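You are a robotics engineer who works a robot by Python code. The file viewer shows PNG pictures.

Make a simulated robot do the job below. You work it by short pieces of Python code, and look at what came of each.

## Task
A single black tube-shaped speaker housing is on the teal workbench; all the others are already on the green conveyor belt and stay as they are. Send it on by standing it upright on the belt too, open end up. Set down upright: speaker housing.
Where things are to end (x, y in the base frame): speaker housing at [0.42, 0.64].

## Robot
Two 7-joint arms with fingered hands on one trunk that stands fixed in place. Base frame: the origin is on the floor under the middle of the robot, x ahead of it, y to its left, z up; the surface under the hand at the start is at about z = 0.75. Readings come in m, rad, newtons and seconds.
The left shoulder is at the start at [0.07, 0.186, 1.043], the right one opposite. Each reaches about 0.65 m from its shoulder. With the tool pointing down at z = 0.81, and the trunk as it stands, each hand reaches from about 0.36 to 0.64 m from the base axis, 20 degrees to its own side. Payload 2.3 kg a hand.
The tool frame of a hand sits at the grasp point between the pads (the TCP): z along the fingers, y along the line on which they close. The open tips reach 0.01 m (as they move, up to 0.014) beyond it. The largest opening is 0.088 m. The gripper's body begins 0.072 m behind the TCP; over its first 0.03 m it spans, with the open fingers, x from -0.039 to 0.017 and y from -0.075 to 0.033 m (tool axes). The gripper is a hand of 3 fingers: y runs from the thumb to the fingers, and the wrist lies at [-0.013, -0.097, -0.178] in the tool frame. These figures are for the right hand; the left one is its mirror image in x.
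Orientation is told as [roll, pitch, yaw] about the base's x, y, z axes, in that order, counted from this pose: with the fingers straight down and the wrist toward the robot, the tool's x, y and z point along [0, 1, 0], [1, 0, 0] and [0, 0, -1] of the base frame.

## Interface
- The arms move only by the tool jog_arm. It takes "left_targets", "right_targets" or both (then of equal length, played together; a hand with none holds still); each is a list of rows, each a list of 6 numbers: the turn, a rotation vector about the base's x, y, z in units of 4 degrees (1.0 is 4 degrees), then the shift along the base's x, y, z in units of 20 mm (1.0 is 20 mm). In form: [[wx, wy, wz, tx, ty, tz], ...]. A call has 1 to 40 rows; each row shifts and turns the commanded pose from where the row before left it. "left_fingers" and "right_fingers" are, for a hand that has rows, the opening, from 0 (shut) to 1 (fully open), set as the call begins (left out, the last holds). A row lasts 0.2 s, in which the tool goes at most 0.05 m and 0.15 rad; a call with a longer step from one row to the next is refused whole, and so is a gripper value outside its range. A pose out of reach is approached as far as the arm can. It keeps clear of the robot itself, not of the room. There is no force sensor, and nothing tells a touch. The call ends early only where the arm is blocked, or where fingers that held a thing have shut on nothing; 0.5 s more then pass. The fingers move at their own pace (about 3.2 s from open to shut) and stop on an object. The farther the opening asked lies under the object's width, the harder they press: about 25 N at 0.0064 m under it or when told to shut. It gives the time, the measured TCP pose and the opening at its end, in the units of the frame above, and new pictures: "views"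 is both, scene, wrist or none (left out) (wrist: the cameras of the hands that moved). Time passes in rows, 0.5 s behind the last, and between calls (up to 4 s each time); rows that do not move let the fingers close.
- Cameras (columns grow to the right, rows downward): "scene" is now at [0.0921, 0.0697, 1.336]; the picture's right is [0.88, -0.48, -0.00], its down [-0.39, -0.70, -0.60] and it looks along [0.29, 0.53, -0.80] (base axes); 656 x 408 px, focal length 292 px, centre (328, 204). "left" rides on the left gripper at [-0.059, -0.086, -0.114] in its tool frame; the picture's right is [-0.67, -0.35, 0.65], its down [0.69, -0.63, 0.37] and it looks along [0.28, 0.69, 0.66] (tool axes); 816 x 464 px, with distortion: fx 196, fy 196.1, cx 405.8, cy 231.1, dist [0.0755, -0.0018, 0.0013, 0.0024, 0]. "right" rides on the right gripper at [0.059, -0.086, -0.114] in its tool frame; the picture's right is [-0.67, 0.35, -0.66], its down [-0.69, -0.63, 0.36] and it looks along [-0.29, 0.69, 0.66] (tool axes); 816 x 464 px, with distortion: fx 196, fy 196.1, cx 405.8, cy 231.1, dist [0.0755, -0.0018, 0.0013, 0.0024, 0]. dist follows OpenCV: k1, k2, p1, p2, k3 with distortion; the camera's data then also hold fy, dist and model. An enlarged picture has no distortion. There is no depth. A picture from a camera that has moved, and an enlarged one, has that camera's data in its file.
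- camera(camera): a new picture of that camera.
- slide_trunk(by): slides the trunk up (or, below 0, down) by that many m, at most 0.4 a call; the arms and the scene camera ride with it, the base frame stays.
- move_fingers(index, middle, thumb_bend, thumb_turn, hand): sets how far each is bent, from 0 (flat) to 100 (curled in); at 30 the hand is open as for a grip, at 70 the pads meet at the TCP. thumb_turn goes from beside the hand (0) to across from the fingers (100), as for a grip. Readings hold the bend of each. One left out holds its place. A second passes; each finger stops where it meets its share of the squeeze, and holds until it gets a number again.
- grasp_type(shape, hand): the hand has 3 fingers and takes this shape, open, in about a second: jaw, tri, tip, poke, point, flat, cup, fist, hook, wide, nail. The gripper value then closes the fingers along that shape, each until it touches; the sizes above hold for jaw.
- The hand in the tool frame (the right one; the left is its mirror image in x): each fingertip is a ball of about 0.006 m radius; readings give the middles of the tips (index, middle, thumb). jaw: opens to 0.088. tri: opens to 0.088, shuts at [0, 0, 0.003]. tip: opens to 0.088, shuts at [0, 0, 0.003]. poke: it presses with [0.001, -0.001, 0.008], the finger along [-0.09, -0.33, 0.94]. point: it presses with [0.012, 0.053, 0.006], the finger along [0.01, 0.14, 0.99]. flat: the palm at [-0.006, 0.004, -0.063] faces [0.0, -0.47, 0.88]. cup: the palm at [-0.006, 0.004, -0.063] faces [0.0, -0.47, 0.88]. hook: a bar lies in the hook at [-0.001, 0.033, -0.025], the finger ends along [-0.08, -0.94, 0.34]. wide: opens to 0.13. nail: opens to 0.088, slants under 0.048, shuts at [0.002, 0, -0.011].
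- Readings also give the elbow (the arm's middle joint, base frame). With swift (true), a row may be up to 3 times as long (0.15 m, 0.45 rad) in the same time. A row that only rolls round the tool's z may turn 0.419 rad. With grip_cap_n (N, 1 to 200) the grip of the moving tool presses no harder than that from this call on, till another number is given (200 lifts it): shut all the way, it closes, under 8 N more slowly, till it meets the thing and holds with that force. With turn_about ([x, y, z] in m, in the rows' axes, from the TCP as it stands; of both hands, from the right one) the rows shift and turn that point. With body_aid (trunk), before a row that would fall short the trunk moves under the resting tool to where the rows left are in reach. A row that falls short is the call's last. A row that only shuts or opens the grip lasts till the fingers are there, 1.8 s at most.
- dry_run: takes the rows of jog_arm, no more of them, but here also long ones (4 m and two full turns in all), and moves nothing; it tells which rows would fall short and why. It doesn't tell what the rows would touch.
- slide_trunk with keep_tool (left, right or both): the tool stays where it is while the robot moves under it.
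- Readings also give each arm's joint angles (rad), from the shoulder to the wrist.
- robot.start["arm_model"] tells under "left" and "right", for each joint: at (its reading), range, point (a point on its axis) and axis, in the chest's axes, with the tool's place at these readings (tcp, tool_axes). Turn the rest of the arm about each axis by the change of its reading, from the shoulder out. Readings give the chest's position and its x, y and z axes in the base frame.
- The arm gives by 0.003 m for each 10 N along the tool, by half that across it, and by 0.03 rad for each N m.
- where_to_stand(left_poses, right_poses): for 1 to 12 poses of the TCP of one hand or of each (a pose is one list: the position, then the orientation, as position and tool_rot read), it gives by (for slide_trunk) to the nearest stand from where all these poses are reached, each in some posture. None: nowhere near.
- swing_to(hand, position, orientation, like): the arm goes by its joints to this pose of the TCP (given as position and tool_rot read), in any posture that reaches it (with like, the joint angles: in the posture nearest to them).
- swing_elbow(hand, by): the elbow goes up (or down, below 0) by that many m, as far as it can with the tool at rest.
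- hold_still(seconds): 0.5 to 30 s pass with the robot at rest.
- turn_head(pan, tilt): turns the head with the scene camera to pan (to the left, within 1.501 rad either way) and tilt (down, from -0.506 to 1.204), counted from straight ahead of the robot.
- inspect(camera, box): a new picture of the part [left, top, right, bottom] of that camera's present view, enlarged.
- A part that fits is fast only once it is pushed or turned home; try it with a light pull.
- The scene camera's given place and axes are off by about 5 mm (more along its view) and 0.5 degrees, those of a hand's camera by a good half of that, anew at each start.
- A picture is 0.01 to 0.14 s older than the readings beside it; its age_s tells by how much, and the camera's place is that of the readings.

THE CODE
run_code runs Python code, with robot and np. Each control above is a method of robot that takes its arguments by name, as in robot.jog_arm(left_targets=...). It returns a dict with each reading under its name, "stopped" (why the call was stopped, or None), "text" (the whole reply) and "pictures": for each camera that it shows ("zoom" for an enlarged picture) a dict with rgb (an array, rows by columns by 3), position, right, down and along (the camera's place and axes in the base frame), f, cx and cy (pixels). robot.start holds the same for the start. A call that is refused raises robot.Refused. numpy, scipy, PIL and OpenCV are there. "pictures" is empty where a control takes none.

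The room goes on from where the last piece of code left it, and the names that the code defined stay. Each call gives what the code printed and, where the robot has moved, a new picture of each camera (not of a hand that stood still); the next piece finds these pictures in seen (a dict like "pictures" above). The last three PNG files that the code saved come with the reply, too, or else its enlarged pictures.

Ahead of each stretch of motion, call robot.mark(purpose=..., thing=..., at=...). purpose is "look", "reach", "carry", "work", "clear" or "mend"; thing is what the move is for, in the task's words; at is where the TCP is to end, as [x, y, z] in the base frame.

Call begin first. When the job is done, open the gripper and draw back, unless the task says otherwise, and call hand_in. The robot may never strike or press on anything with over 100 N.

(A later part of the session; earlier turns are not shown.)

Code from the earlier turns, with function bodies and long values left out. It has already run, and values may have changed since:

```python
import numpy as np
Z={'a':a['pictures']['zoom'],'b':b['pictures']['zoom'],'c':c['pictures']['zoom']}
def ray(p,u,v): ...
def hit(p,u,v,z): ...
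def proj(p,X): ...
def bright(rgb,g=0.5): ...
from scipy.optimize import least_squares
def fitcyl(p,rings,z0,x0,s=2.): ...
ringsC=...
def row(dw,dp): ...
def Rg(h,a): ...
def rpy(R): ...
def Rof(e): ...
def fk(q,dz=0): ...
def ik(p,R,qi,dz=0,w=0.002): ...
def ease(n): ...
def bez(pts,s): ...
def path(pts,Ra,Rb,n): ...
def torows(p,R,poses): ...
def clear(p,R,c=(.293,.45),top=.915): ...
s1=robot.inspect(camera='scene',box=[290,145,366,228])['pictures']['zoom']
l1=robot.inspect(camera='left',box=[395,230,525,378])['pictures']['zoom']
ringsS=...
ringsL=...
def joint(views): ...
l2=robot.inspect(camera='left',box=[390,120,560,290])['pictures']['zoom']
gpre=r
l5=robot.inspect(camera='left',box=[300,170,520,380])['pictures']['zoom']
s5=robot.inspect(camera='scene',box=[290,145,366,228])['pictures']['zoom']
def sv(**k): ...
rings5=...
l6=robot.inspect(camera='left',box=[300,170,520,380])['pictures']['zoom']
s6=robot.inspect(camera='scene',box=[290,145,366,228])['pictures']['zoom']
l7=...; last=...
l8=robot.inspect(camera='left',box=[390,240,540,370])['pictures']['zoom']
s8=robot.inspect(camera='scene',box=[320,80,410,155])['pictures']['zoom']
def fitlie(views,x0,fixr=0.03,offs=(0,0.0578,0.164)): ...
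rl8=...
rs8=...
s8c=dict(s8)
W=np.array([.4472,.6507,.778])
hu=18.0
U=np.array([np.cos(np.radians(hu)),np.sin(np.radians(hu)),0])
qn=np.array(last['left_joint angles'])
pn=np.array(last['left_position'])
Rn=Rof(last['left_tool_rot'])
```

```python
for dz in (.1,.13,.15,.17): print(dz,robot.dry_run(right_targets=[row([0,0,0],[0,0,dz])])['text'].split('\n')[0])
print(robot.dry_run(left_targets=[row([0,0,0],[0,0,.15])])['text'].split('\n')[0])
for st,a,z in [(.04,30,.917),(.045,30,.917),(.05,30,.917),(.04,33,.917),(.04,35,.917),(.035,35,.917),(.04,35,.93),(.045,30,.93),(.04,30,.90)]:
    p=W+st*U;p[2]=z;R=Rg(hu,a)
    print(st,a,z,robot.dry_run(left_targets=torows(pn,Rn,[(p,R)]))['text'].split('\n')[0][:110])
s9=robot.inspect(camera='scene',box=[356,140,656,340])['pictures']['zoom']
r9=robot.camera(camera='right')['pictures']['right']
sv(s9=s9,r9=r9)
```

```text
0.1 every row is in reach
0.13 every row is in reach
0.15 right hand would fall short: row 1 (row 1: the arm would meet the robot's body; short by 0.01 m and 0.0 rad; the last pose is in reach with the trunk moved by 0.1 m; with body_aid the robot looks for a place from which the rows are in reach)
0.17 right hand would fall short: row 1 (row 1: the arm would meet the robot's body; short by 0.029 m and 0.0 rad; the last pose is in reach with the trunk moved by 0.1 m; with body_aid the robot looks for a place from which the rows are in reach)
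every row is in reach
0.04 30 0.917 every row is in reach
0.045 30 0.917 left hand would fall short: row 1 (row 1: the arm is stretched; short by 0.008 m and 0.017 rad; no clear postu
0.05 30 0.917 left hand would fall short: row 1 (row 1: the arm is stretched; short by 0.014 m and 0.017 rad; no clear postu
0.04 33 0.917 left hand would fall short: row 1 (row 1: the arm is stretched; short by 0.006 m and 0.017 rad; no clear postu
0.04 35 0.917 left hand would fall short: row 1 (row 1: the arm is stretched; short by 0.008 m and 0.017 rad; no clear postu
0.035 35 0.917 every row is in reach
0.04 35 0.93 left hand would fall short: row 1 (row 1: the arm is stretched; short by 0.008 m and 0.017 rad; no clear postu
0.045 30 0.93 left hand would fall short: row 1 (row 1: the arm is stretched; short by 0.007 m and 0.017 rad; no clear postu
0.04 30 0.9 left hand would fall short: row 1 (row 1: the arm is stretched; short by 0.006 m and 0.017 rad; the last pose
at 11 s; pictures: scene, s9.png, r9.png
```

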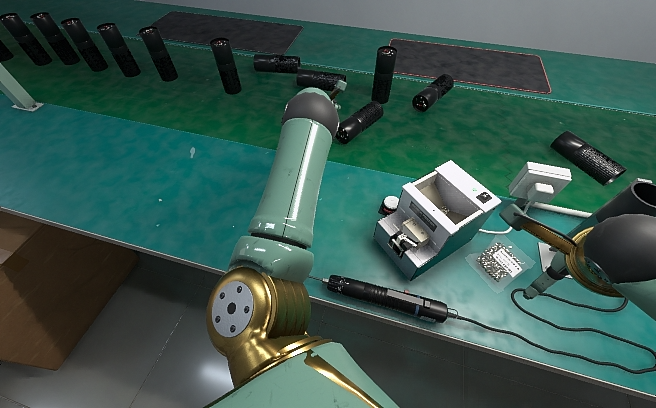

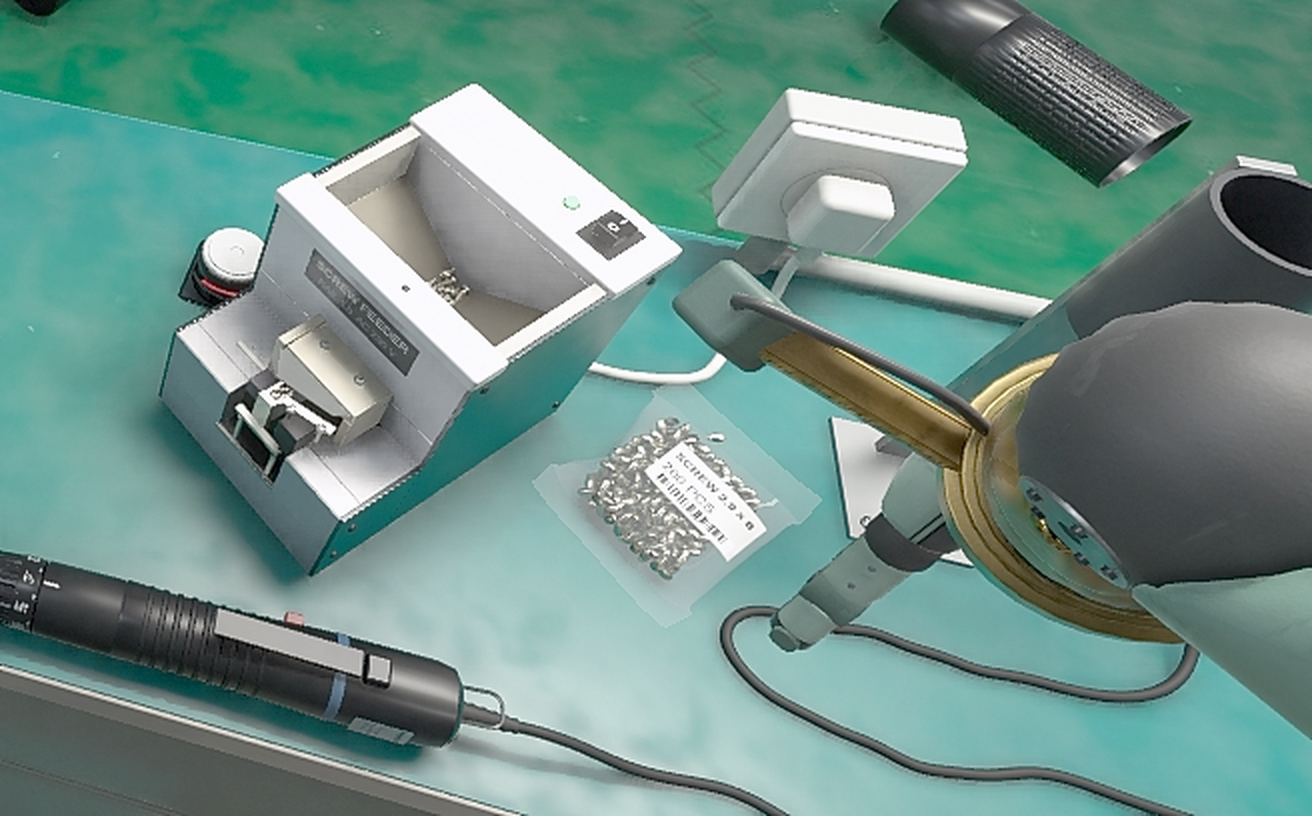

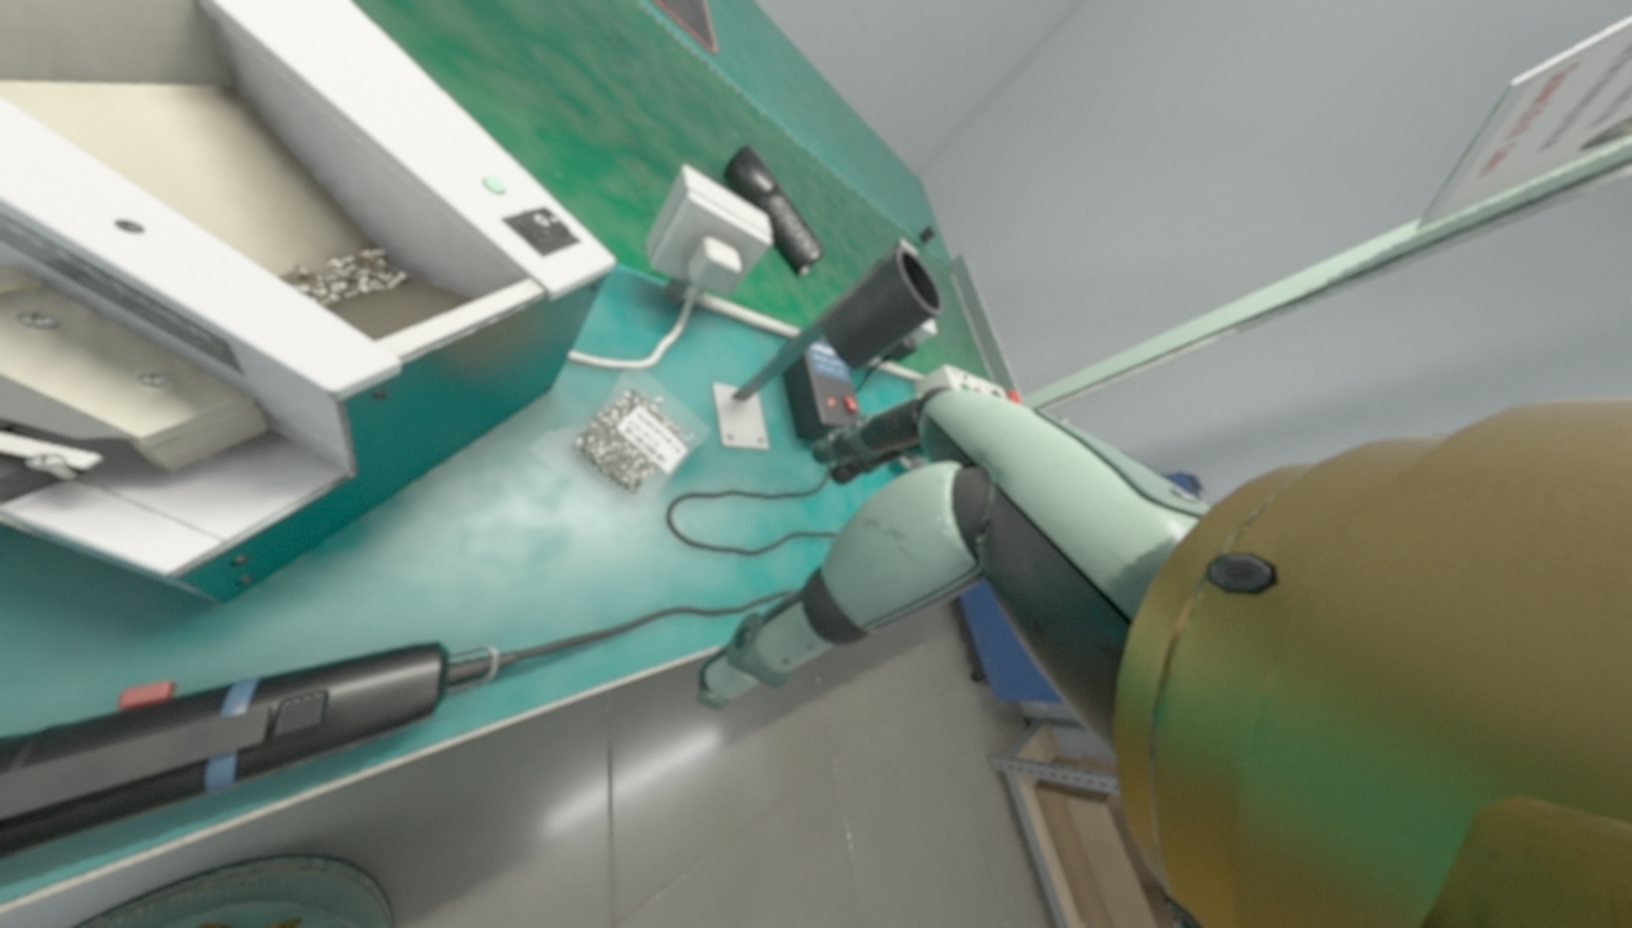

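```python
def tri(obs):
    A_=np.zeros((3,3));b_=np.zeros(3)
    for p,u,v in obs:
        d_=ray(p,u/2,v/2);Mx=np.eye(3)-np.outer(d_,d_);A_+=Mx;b_+=Mx@p['position']
    return np.linalg.solve(A_,b_)
def cor(p): 
    q=dict(p);q['position']=p['position']+np.array([-.0027,.0097,.0054]);return q
pp=np.array(gpre['left_position']);Rp=Rof(gpre['left_tool_rot'])
for n,a_,b_ in [('idx PIP disc',(693,178),(538,102)),('thumb IP disc',(940,642),(638,424)),('thumb MCP',(735,570),(507,365)),('idx MCP',(510,135),(395,100)),('thumb tip',(1000,735),(690,485)),('web',(425,255),(365,203))]:
    print(n,((tri([(l5,*a_),(cor(s5),*b_)])-pp)@Rp).round(4))
print('idx dent',tri([(l6,805,308),(cor(s6),647,205)]),'rim centre',joint([(l5,rings5),(cor(s1),ringsS)]))
for n,uv,z in [('feeder',(312,575),.75),('feeder',(162,395),.75),('feeder',(555,412),.75),('feeder top',(475,85),.9),('feeder top',(682,250),.9),('driver',(225,265),.77),('scr end',(460,705),.77),('holder',(880,460),.75)]: print(n,hit(cor(s9),uv[0]/2,uv[1]/2,z).round(3))
def Uh(h): return np.array([np.cos(np.radians(h)),np.sin(np.radians(h)),0])
up=np.array([0,0,1.])
for c2,h2,h3 in [((.28,.58),-10,10),((.28,.56),-15,10),((.29,.54),-20,10),((.27,.56),0,10),((.27,.53),-10,10)]:
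    dz=up*.15
    g1=W+.033*U+[0,0,-.004];Ra=Rg(hu,30)
    c=np.r_[c2,.781];e1=c-.057*Uh(h2)+[0,0,-.004];Rb=Rg(h2,30)
    g2=c+[0,0,-.018];Rc=Rg(h2,90);Rd=Rg(h3,0);t2=np.array([.42,.64,.748+.09])+.025*Uh(h3)
    al=path([pn+dz,g1+dz],Rn,Ra,3)+path([g1+dz,e1+dz],Ra,Rb,8)+path([e1+dz,g2+dz+.03*up,g2+dz],Rb,Rc,8)+path([g2+dz,g2+dz+.1*up,t2+dz+.05*up,t2+dz],Rc,Rd,12)+path([t2+dz,t2+dz-.1*Uh(h3)],Rd,Rd,2)
    print(c2,h2,robot.dry_run(left_targets=torows(pn,Rn,[(pn+dz,Rn)]+al))['text'].split('\n')[0])
    q=qn
    for i,(p,Rr) in enumerate(al):
        q,e=ik(p-dz,Rr,q,-.15)
        if i in (2,10,18,30): print('   ',i,q.round(2),round(e,4),fk(q,-.15)[2][[3,5,6]].round(3).tolist())
```

```text
idx PIP disc [-0.0119  0.0428 -0.0293]
thumb IP disc [-0.0101 -0.0448 -0.0188]
thumb MCP [-0.0078 -0.0381 -0.048 ]
idx MCP [-0.007   0.0319 -0.0644]
thumb tip [-0.0048 -0.0522 -0.0038]
web [-0.0101 -0.0087 -0.08  ]
idx dent [0.30370697 0.47500527 0.87964291] rim centre (array([0.2912, 0.4474, 0.0299, 0.7556, 0.8123, 0.9171]), np.float64(0.00085))
feeder [0.358 0.207 0.75 ]
feeder [0.35  0.333 0.75 ]
feeder [0.538 0.217 0.75 ]
feeder top [0.531 0.345 0.9  ]
feeder top [0.54  0.217 0.9  ]
driver [0.425 0.381 0.77 ]
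scr end [0.369 0.119 0.77 ]
holder [0.672 0.108 0.75 ]
(0.28, 0.58) -10 every row is in reach
    2 [ 1.7   0.8  -0.37  0.4  -0.41 -0.16  1.97] 0.0002 [[0.224, 0.357, 0.892], [0.356, 0.519, 0.852], [0.382, 0.562, 0.83]]
    10 [ 2.66  0.93 -1.57  1.61 -1.15  1.31  2.02] 0.0 [[0.124, 0.384, 0.998], [0.049, 0.522, 0.855], [0.092, 0.548, 0.833]]
    18 [ 1.96  0.3  -1.47  1.5  -1.67  0.79  2.65] 0.0 [[0.267, 0.277, 0.971], [0.251, 0.487, 0.941], [0.256, 0.519, 0.897]]
    30 [ 1.82  0.62 -0.92  1.08 -0.01  0.8   2.33] 0.0 [[0.243, 0.335, 0.924], [0.286, 0.518, 0.825], [0.324, 0.558, 0.825]]
(0.28, 0.56) -15 every row is in reach
    2 [ 1.7   0.8  -0.37  0.4  -0.41 -0.16  1.97] 0.0002 [[0.224, 0.357, 0.892], [0.356, 0.519, 0.852], [0.382, 0.562, 0.83]]
    10 [ 2.68  0.94 -1.59  1.6  -1.22  1.37  2.  ] 0.0 [[0.122, 0.385, 0.997], [0.045, 0.523, 0.855], [0.09, 0.545, 0.833]]
    18 [ 2.01  0.24 -1.44  1.63 -1.58  0.78  2.45] 0.0 [[0.268, 0.263, 0.983], [0.243, 0.47, 0.941], [0.251, 0.502, 0.897]]
    30 [ 1.85  0.64 -0.88  1.08 -0.03  0.8   2.28] 0.0 [[0.24, 0.338, 0.927], [0.286, 0.518, 0.825], [0.324, 0.558, 0.825]]
(0.29, 0.54) -20 every row is in reach
    2 [ 1.7   0.8  -0.37  0.4  -0.41 -0.16  1.97] 0.0002 [[0.224, 0.357, 0.892], [0.356, 0.519, 0.852], [0.382, 0.562, 0.83]]
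    10 [ 2.68  0.93 -1.56  1.6  -1.28  1.39  1.97] 0.0 [[0.122, 0.384, 0.999], [0.053, 0.523, 0.855], [0.1, 0.541, 0.833]]
    18 [ 2.05  0.17 -1.4   1.72 -1.54  0.77  2.32] 0.0 [[0.268, 0.249, 0.993], [0.245, 0.453, 0.941], [0.256, 0.484, 0.897]]
    30 [ 1.88  0.66 -0.84  1.08 -0.05  0.8   2.23] 0.0 [[0.236, 0.341, 0.931], [0.286, 0.518, 0.825], [0.324, 0.558, 0.825]]
(0.27, 0.56) 0 every row is in reach
    2 [ 1.7   0.8  -0.37  0.4  -0.41 -0.16  1.97] 0.0002 [[0.224, 0.357, 0.892], [0.356, 0.519, 0.852], [0.382, 0.562, 0.83]]
    10 [ 2.58  0.78 -1.55  1.98 -0.94  1.36  1.88] 0.0 [[0.148, 0.364, 1.017], [0.053, 0.463, 0.855], [0.091, 0.496, 0.833]]
    18 [ 1.92  0.19 -1.49  1.62 -1.74  0.79  2.86] 0.0 [[0.278, 0.253, 0.966], [0.257, 0.463, 0.941], [0.257, 0.496, 0.897]]
    30 [ 1.76  0.59 -0.99  1.08  0.03  0.8   2.42] 0.0 [[0.249, 0.329, 0.915], [0.286, 0.518, 0.825], [0.324, 0.558, 0.825]]
(0.27, 0.53) -10 every row is in reach
    2 [ 1.7   0.8  -0.37  0.4  -0.41 -0.16  1.97] 0.0002 [[0.224, 0.357, 0.892], [0.356, 0.519, 0.852], [0.382, 0.562, 0.83]]
    10 [ 2.63  0.83 -1.61  1.92 -1.11  1.45  1.85] 0.0 [[0.136, 0.371, 1.014], [0.039, 0.472, 0.855], [0.082, 0.498, 0.833]]
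    18 [ 1.99  0.1  -1.46  1.82 -1.56  0.77  2.49] 0.0 [[0.277, 0.232, 0.983], [0.241, 0.437, 0.941], [0.246, 0.469, 0.897]]
    30 [ 1.82  0.62 -0.93  1.08 -0.01  0.8   2.34] 0.0 [[0.244, 0.334, 0.922], [0.286, 0.518, 0.825], [0.324, 0.558, 0.825]]
at 11 s; pictures: scene
```

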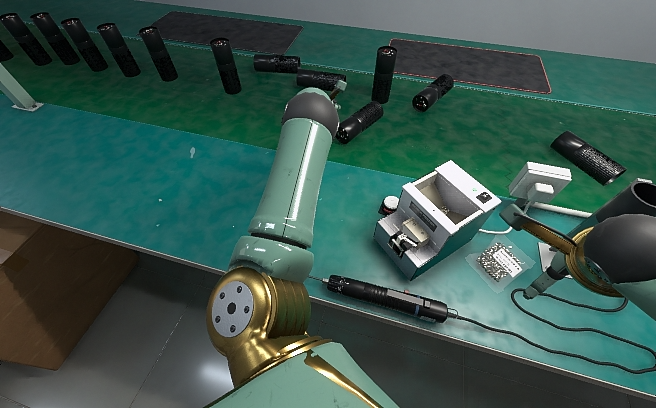

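```python
g1=W+.033*U+[0,0,-.004];Ra=Rg(hu,30);pre1=g1-.065*Ra[:,2]
robot.mark(purpose='mend',thing='speaker housing',at=[float(x) for x in g1])
r=robot.slide_trunk(by=-0.15,keep_tool='left');print(r['text']);last=r
if r['stopped'] is None:
    pn=np.array(r['left_position']);Rn=Rof(r['left_tool_rot'])
    rows=torows(pn,Rn,path([pn,pre1],Rn,Ra,12))
    dr=robot.dry_run(left_targets=rows+[row([0,0,0],g1-pre1)]);print(dr['text'])
    if 'every row' in dr['text']:
        r=robot.jog_arm(left_targets=rows,left_fingers=1.0);print(r['text'],pre1,rpy(Ra));last=r
        l10=robot.inspect(camera='left',box=[350,180,560,380])['pictures']['zoom'];sv(l10=l10)
```

```text
t: 14.3
left_position: [0.4212, 0.6417, 0.8922]
left_tool_rot: [-0.957, 0.002, 1.739]
left_opening: 0.0
left_shape: jaw
left_bend: [70.0, 71.0, 70.0, 100.0]
left_fingertips: [[-0.006, 0.0002, 0.003], [0.0091, 0.0038, 0.0031], [0.002, -0.0051, 0.0024]]
left_joint angles: [2.78, 0.831, -0.56, 1.054, -0.955, -0.237, 1.752]
left_elbow: [0.1341, 0.3639, 1.0209]
right_position: [0.4331, 0.0706, 0.8174]
right_tool_rot: [-0.001, 0.001, 0.0]
right_opening: 0.0876
right_shape: jaw
right_bend: [30.0, 30.0, 30.0, 97.0]
right_fingertips: [[0.0052, 0.0487, 0.0016], [-0.0089, 0.0501, 0.0031], [0.0005, -0.05, 0.0018]]
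right_joint angles: [2.264, -0.113, 1.168, 1.375, 1.7, 1.18, -1.686]
right_elbow: [0.2477, -0.1385, 1.0354]
trunk travel left (down, up): [-0.452, 0.388]
chest position: [0.0039, 0.0042, 0.8945]
chest axes: [[1.0, 0.0, -0.0041], [0.0, 1.0, -0.0041], [0.0041, 0.0041, 1.0]]
head pan, tilt: [1.066, 0.925]
every row is in reach
left fingertips at the last pose, as now bent (base frame): [[0.482, 0.663, 0.777], [0.474, 0.663, 0.764], [0.48, 0.656, 0.771]]
t: 17.3
left_position: [0.4231, 0.6427, 0.8058]
left_tool_rot: [-1.048, -0.003, 1.882]
left_opening: 0.0877
left_shape: jaw
left_bend: [30.0, 30.0, 30.0, 98.0]
left_fingertips: [[-0.0055, 0.0496, 0.001], [0.009, 0.0508, 0.0024], [0.0004, -0.0507, 0.0005]]
left_joint angles: [2.15, 0.548, -0.916, 1.234, -0.407, 0.293, 2.136]
left_elbow: [0.2317, 0.3177, 0.9833]
right_position: [0.433, 0.0706, 0.8172]
right_tool_rot: [-0.001, 0.001, 0.0]
right_opening: 0.0876
right_shape: jaw
right_bend: [30.0, 30.0, 30.0, 97.0]
right_fingertips: [[0.0052, 0.0487, 0.0016], [-0.0089, 0.0501, 0.0031], [0.0005, -0.05, 0.0018]]
right_joint angles: [2.264, -0.113, 1.169, 1.377, 1.7, 1.18, -1.684]
right_elbow: [0.2477, -0.1385, 1.0354]
left joints allow a turn about the tool's z of: [1.571, -0.873]
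trunk travel left (down, up): [-0.452, 0.388]
chest position: [0.0044, 0.0039, 0.8944]
chest axes: [[1.0, 0.0, -0.0047], [0.0, 1.0, -0.0039], [0.0047, 0.0039, 1.0]]
head pan, tilt: [1.066, 0.925] [0.42504832 0.64350248 0.8065    ] [-1.04719755e+00  2.22044605e-16  1.88495559e+00]
at 17 s; pictures: scene, right, left, l10.png
```

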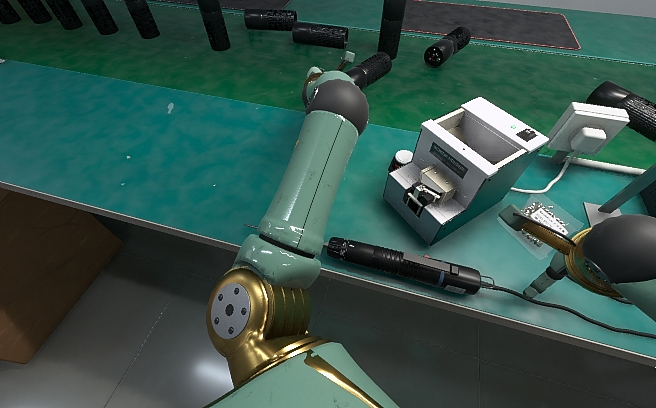

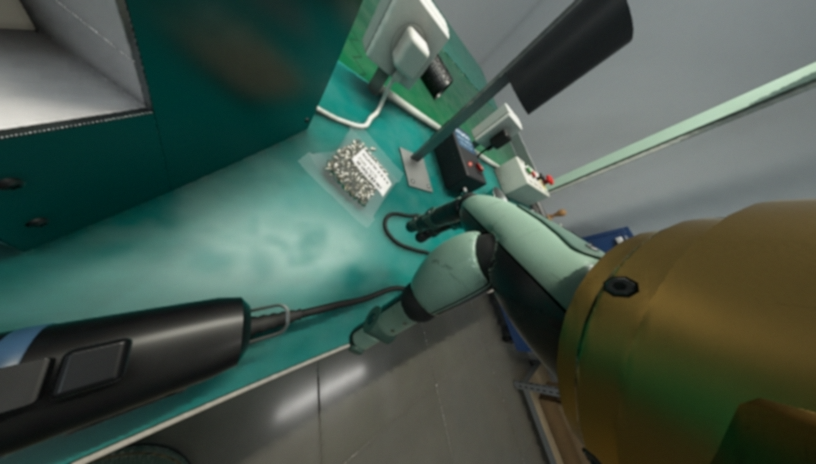

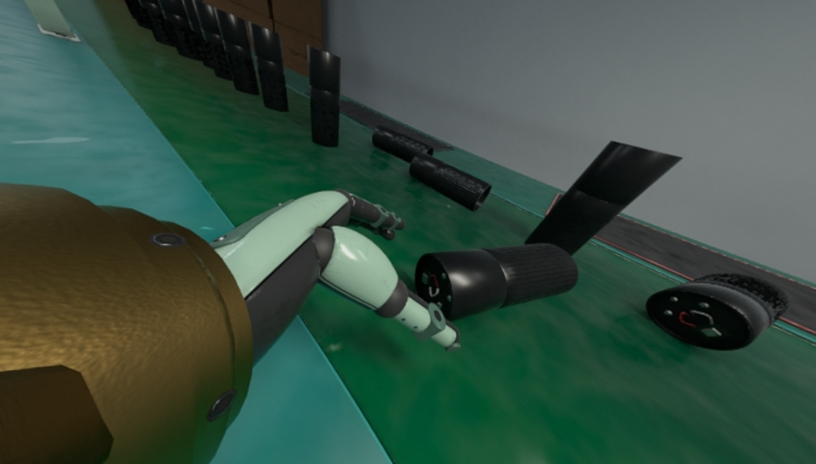

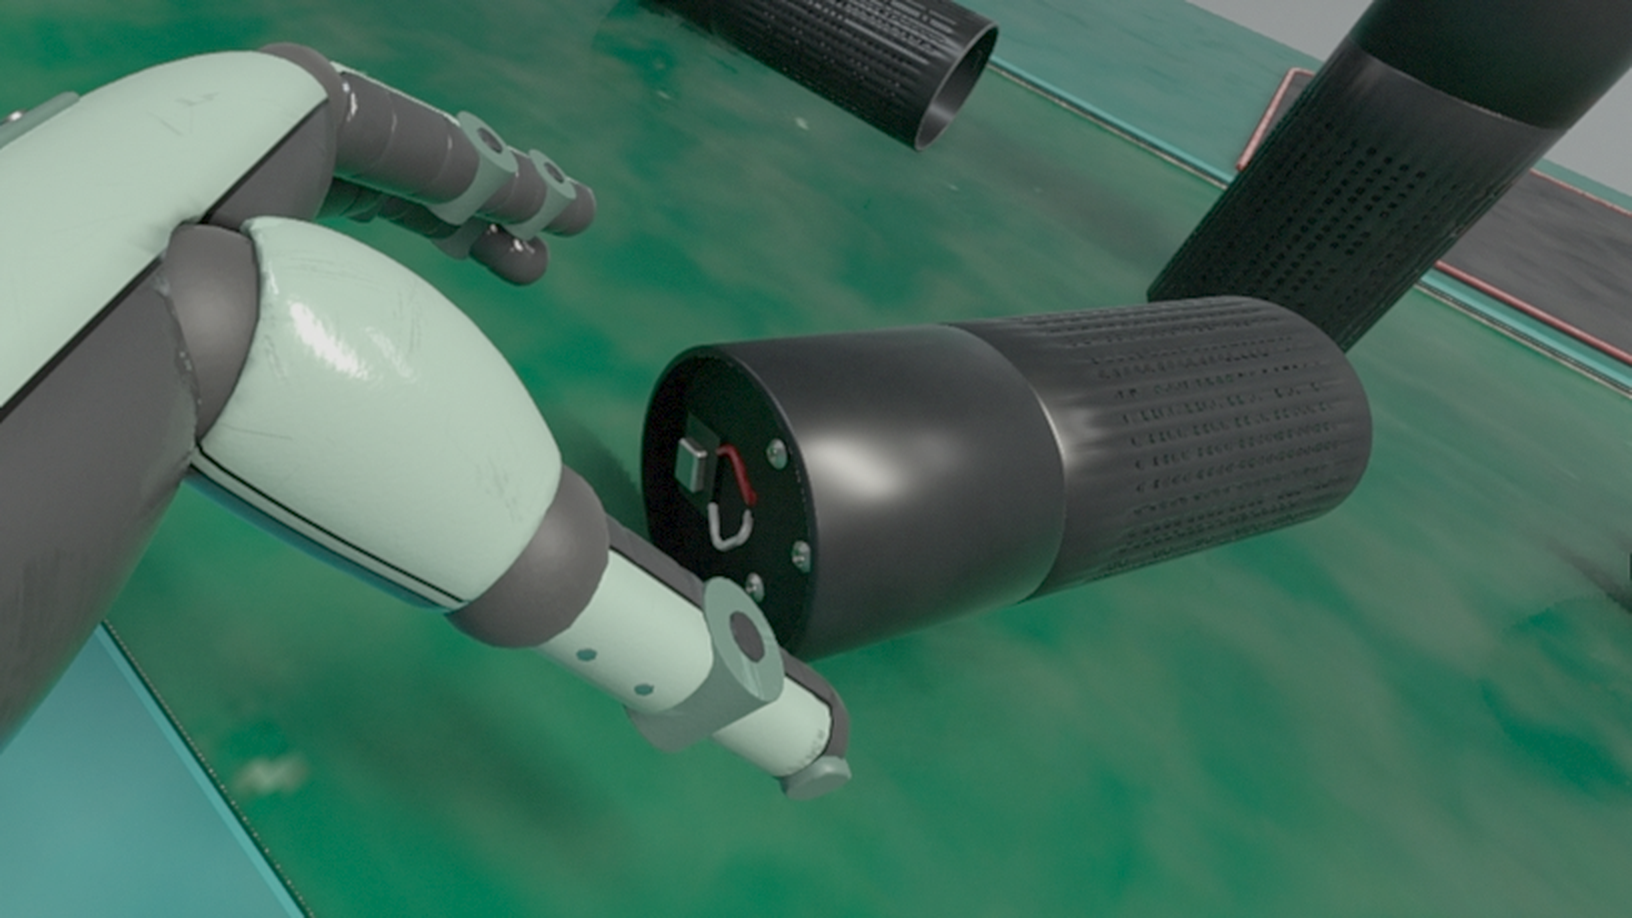

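```python
rl10=[[(641,460),(655,390),(680,354),(705,345),(745,365),(785,425),(812,510),(819,575),(808,630),(650,535)],[(940,324),(985,342),(1030,385),(1060,450),(1066,510),(1050,570)],[(1240,296),(1290,310),(1340,350),(1368,405),(1370,450),(1350,495)]]
print(fitlie([(l10,rl10)],[.447,.65,.778,.31,0]),fitlie([(l10,rl10),(l8,rl8)],[.447,.65,.778,.31,0]))
print('belt speck',tri([(l10,265,772),(l1,445,126)]),tri([(l10,802,123),(l2,347,331),(l7,893,251)]))
print('bench speck',tri([(Z['c'],1372,194),(l1,818,836),(l5,903,855)]))
```

```text
(array([0.4459, 0.6492, 0.7786, 0.3203, 0.004 ]), np.float64(1.27)) (array([0.4467, 0.6499, 0.778 , 0.3181, 0.0067]), np.float64(1.84))
belt speck [0.37365103 0.60952367 0.74973107] [0.53332873 0.87907734 0.74737323]
bench speck [0.30571437 0.40576014 0.75432367]
at 17 s; pictures: none, as the robot has not moved
```

```python
W=np.array([.4468,.6505,.7786])
g1=W+.033*U+[0,0,-.0035]
pn=np.array(last['left_position'])
robot.mark(purpose='mend',thing='speaker housing',at=[float(x) for x in g1])
r=robot.jog_arm(left_targets=torows(pn,Ra,path([pn,g1],Ra,Ra,6)));last=r
print(r['left_position'],r['left_tool_rot'],r['stopped'],g1)
if r['stopped'] is None and np.linalg.norm(np.array(r['left_position'])-g1)<0.007:
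    r=robot.jog_arm(left_targets=[[0]*6],left_fingers=0.0,grip_cap_n=10);last=r
    print(r['left_position'],r['left_opening'],r['left_fingertips'],r['stopped'])
l11=robot.inspect(camera='left',box=[330,180,560,380])['pictures']['zoom'];sv(l11=l11)
```

```text
[0.4786, 0.6631, 0.7741] [-1.053, 0.004, 1.887] None [0.47818487 0.66069756 0.7751    ]
[0.479, 0.6632, 0.7736] 0.0574 [[-0.005, 0.0375, 0.0057], [0.0095, 0.0329, 0.0033], [0.0, -0.0313, 0.0034]] None
at 21 s; pictures: scene, left, l11.png
```

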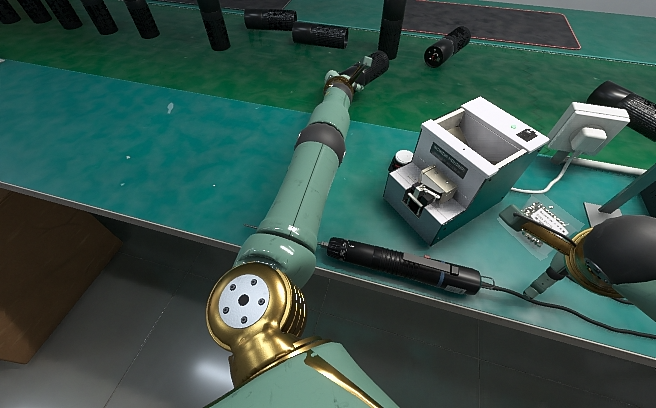

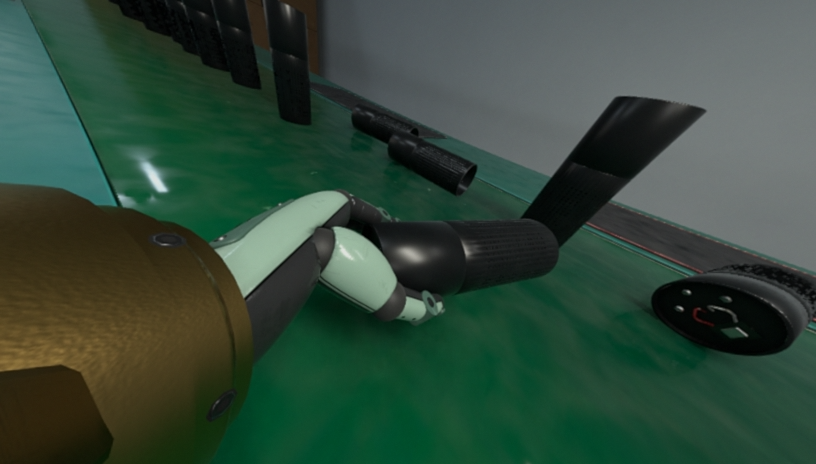

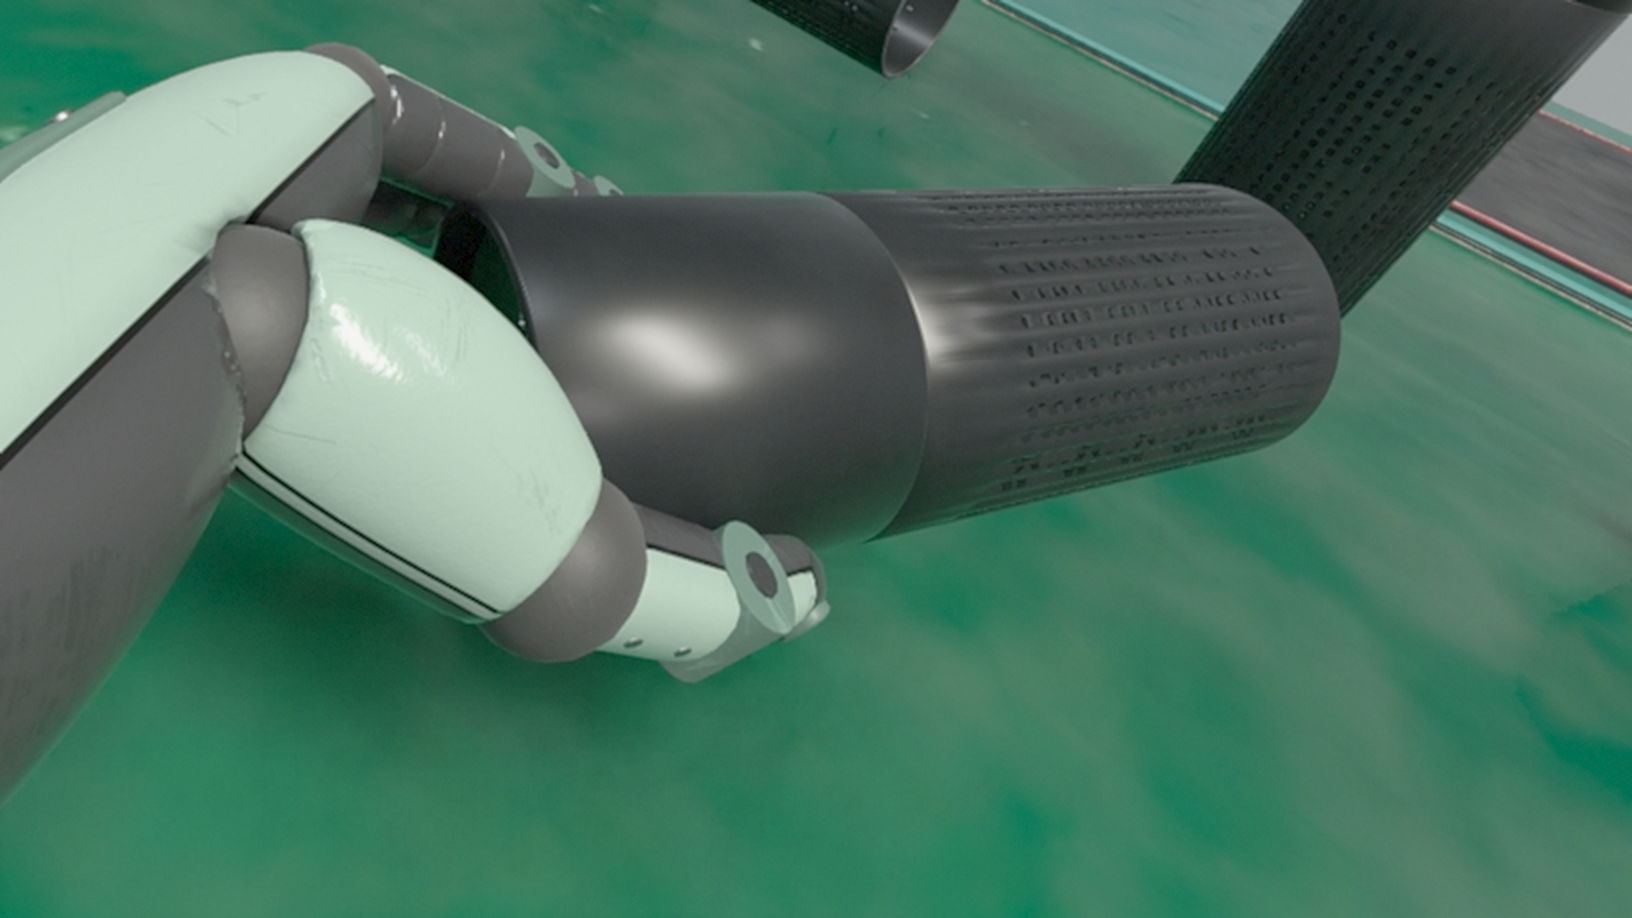

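```python
pn=np.array(last['left_position']);h2=-15;Rb=Rg(h2,30)
e1=np.r_[.28,.56,pn[2]+.005]-.057*Uh(h2)
n=13;ss=ease(n);poses=[]
for s in ss:
    p=pn+(e1-pn)*s; p[2]=pn[2]+np.interp(s,[0,.06,.2,.8,.94,1],[0,.008,.015,.015,.010,.005])
    poses.append((p,Rg(hu+(h2-hu)*s**1.3,30)))
rows=torows(pn,Ra,poses)
dr=robot.dry_run(left_targets=rows);print(dr['text'])
if 'every row' in dr['text']:
    robot.mark(purpose='mend',thing='speaker housing',at=[float(x) for x in e1])
    r=robot.jog_arm(left_targets=rows);last=r;print(r['text'],e1)
    l12=robot.inspect(camera='left',box=[330,180,560,380])['pictures']['zoom'];sv(l12=l12)
```

```text
every row is in reach
left fingertips at the last pose, as now bent (base frame): [[0.241, 0.607, 0.782], [0.23, 0.605, 0.77], [0.219, 0.542, 0.779]]
t: 24.5
left_position: [0.2248, 0.5721, 0.7812]
left_tool_rot: [-1.053, 0.003, 1.309]
left_opening: 0.0565
left_shape: jaw
left_bend: [39.0, 45.0, 48.0, 100.0]
left_fingertips: [[-0.0049, 0.0384, 0.0051], [0.0101, 0.0343, 0.0029], [0.001, -0.0289, 0.0024]]
left_joint angles: [2.524, 0.908, -1.588, 1.655, -1.133, 1.497, 2.033]
left_elbow: [0.1391, 0.3798, 0.9942]
right_position: [0.4332, 0.0708, 0.8168]
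right_tool_rot: [-0.001, 0.001, 0.0]
right_opening: 0.0876
right_shape: jaw
right_bend: [30.0, 30.0, 30.0, 97.0]
right_fingertips: [[0.0052, 0.0487, 0.0016], [-0.0089, 0.0501, 0.0031], [0.0005, -0.05, 0.0018]]
right_joint angles: [2.26, -0.115, 1.169, 1.363, 1.703, 1.182, -1.696]
right_elbow: [0.2498, -0.1413, 1.0295]
left joints allow a turn about the tool's z of: [1.222, -0.698]
trunk travel left (down, up): [-0.452, 0.388]
chest position: [0.003, 0.0033, 0.8937]
chest axes: [[1.0, 0.0, -0.0031], [0.0, 1.0, -0.0046], [0.0031, 0.0046, 1.0]]
head pan, tilt: [1.066, 0.925] [0.22494223 0.57475269 0.7786    ]
at 25 s; pictures: scene, left, l12.png
```

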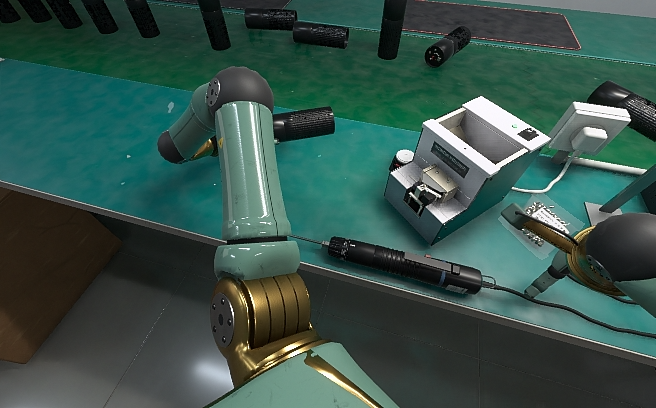

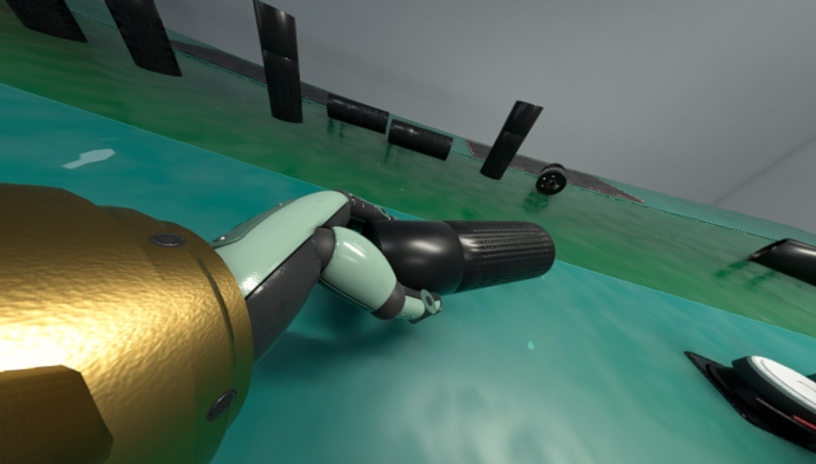

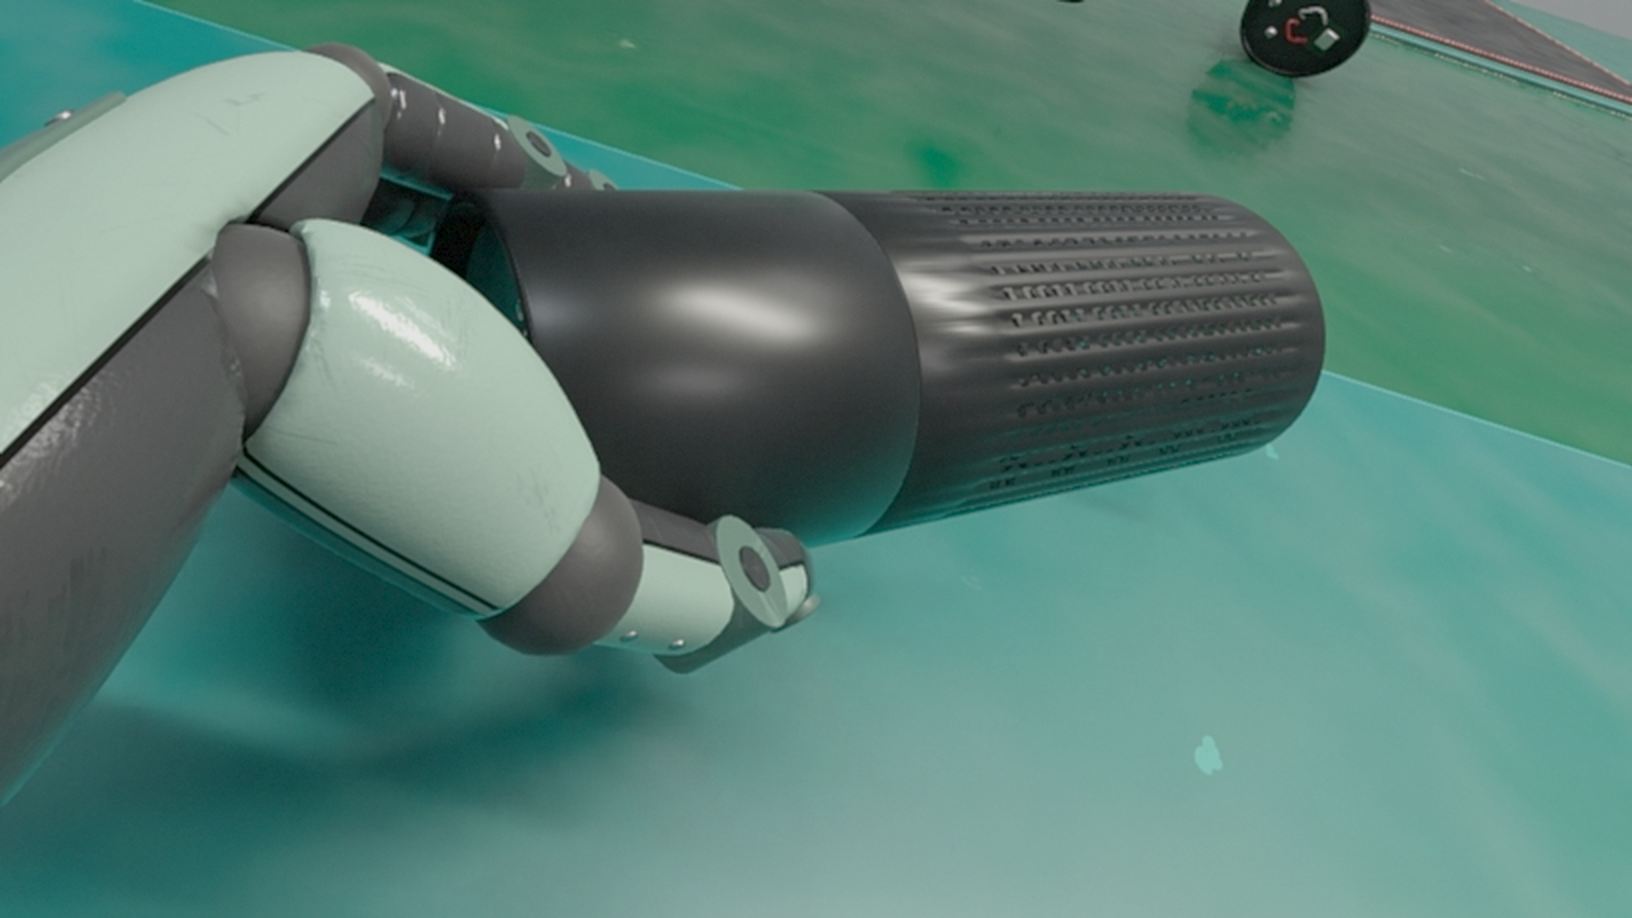

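```python
rl11=[[(436,245),(450,208),(468,198),(495,218),(520,270),(533,320)],[(815,192),(860,215),(900,275),(925,350),(926,440),(900,510)],[(1205,183),(1260,200),(1310,242),(1339,310),(1335,375),(1300,428)]]
rl12=[[(430,245),(447,203),(465,192),(492,212),(516,265),(530,320)],[(810,190),(852,212),(893,272),(917,350),(917,435),(892,505)],[(1200,193),(1250,210),(1297,252),(1323,315),(1319,378),(1287,430)]]
print(fitlie([(l11,rl11)],[.447,.65,.778,.31,0]))
print(fitlie([(l12,rl12)],[.195,.585,.785,-.26,0]))
print('bench speck',tri([(Z['c'],830,853),(l12,1208,755)]))
s12=robot.inspect(camera='scene',box=[265,90,355,160])['pictures']['zoom'];sv(s12=s12)
```

```text
(array([4.449e-01, 6.533e-01, 7.798e-01, 3.416e-01, 4.000e-04]), np.float64(0.71))
(array([ 0.1897,  0.5823,  0.788 , -0.233 , -0.0179]), np.float64(1.16))
bench speck [0.26383147 0.49955769 0.78773284]
at 25 s; pictures: s12.png
```

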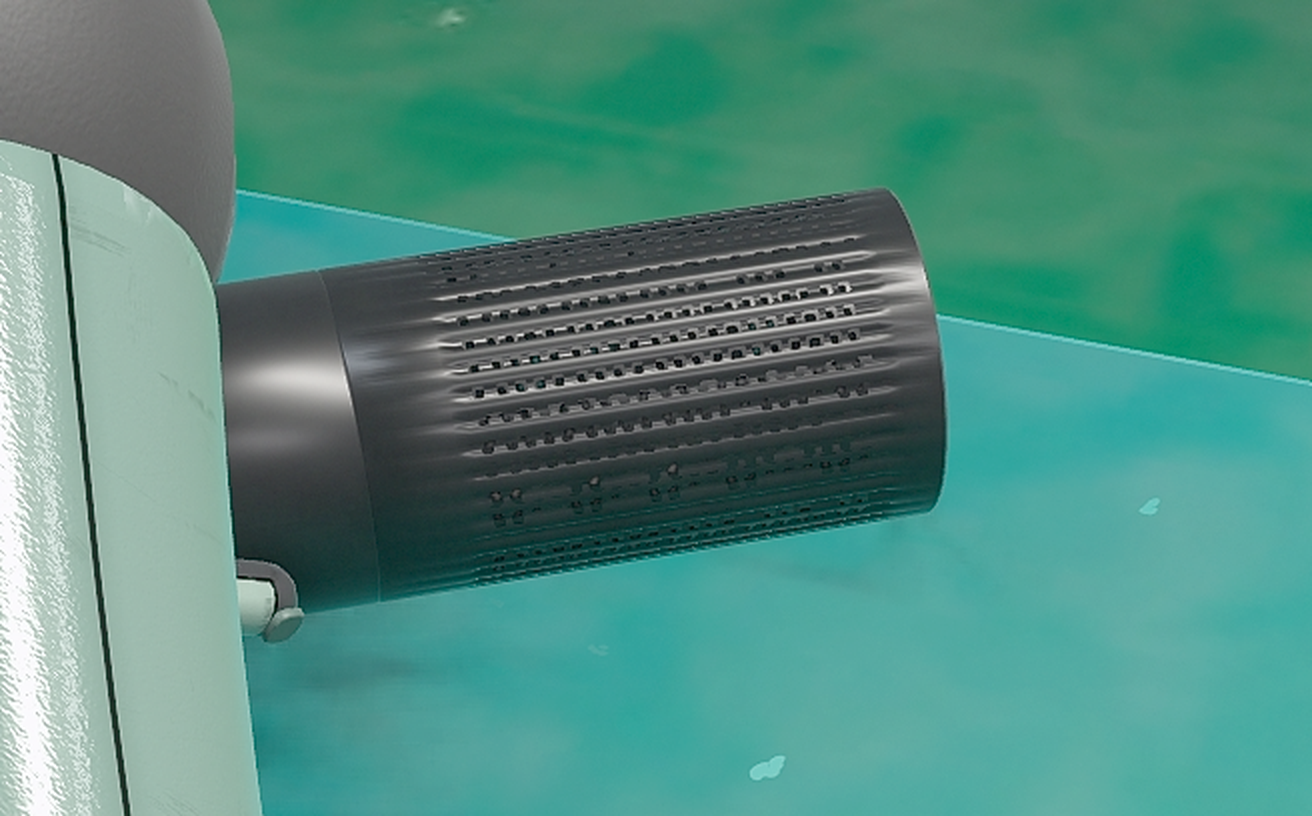

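```python
print('bench speck',tri([(Z['c'],830,853),(l12,970,582)]))
pn=np.array(last['left_position']);h2=-13.5;U2=Uh(h2);W2=np.array([.1902,.5828,.783]);Rc=Rg(h2,90)
g2=W2+.088*U2+[0,0,-.017];pre2=g2+[0,0,.022]
p1=pn+[0,0,-.005]
rows=[[0]*6]+torows(p1,Rb,path([p1,(p1+pre2)/2+[0,0,.015],pre2],Rb,Rc,11))
dr=robot.dry_run(left_targets=[row([0,0,0],[0,0,-.005])]+rows+[row([0,0,0],g2-pre2)]);print(dr['text'])
if 'every row' in dr['text']:
    r=robot.jog_arm(left_targets=[row([0,0,0],[0,0,-.003]),row([0,0,0],[0,0,-.002])]);print(r['left_position'],r['stopped'])
    robot.mark(purpose='mend',thing='speaker housing',at=[float(x) for x in g2])
    r=robot.jog_arm(left_targets=rows,left_fingers=1.0);last=r;print(r['text'],pre2,rpy(Rc))
    l13=robot.inspect(camera='left',box=[300,150,600,400])['pictures']['zoom'];sv(l13=l13)
```

```text
bench speck [0.27819409 0.53241669 0.75194837]
every row is in reach
left fingertips at the last pose, as now bent (base frame): [[0.289, 0.599, 0.76], [0.273, 0.598, 0.762], [0.267, 0.534, 0.762]]
[0.2254, 0.5723, 0.7759] None
t: 29.4
left_position: [0.276, 0.5615, 0.7861]
left_tool_rot: [-0.004, -0.005, 1.336]
left_opening: 0.0814
left_shape: jaw
left_bend: [31.0, 30.0, 34.0, 97.0]
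left_fingertips: [[-0.0052, 0.049, 0.0019], [0.0092, 0.0492, 0.004], [0.0006, -0.0512, 0.0008]]
left_joint angles: [1.95, 0.22, -1.599, 1.641, -1.548, 0.941, 2.489]
left_elbow: [0.2717, 0.2592, 0.9733]
right_position: [0.4329, 0.0706, 0.8167]
right_tool_rot: [-0.001, 0.001, 0.0]
right_opening: 0.0876
right_shape: jaw
right_bend: [30.0, 30.0, 30.0, 97.0]
right_fingertips: [[0.0052, 0.0487, 0.0016], [-0.0089, 0.0501, 0.0031], [0.0005, -0.05, 0.0018]]
right_joint angles: [2.264, -0.119, 1.171, 1.368, 1.703, 1.183, -1.691]
right_elbow: [0.2491, -0.1387, 1.0341]
left joints allow a turn about the tool's z of: [1.571, -0.175]
trunk travel left (down, up): [-0.452, 0.388]
chest position: [0.0041, 0.003, 0.8936]
chest axes: [[1.0, 0.0, -0.0047], [0.0, 1.0, -0.0033], [0.0047, 0.0033, 1.0]]
head pan, tilt: [1.066, 0.925] [0.27576855 0.56225681 0.788     ] [0.         0.         1.33517688]
at 30 s; pictures: scene, left, l13.png
```

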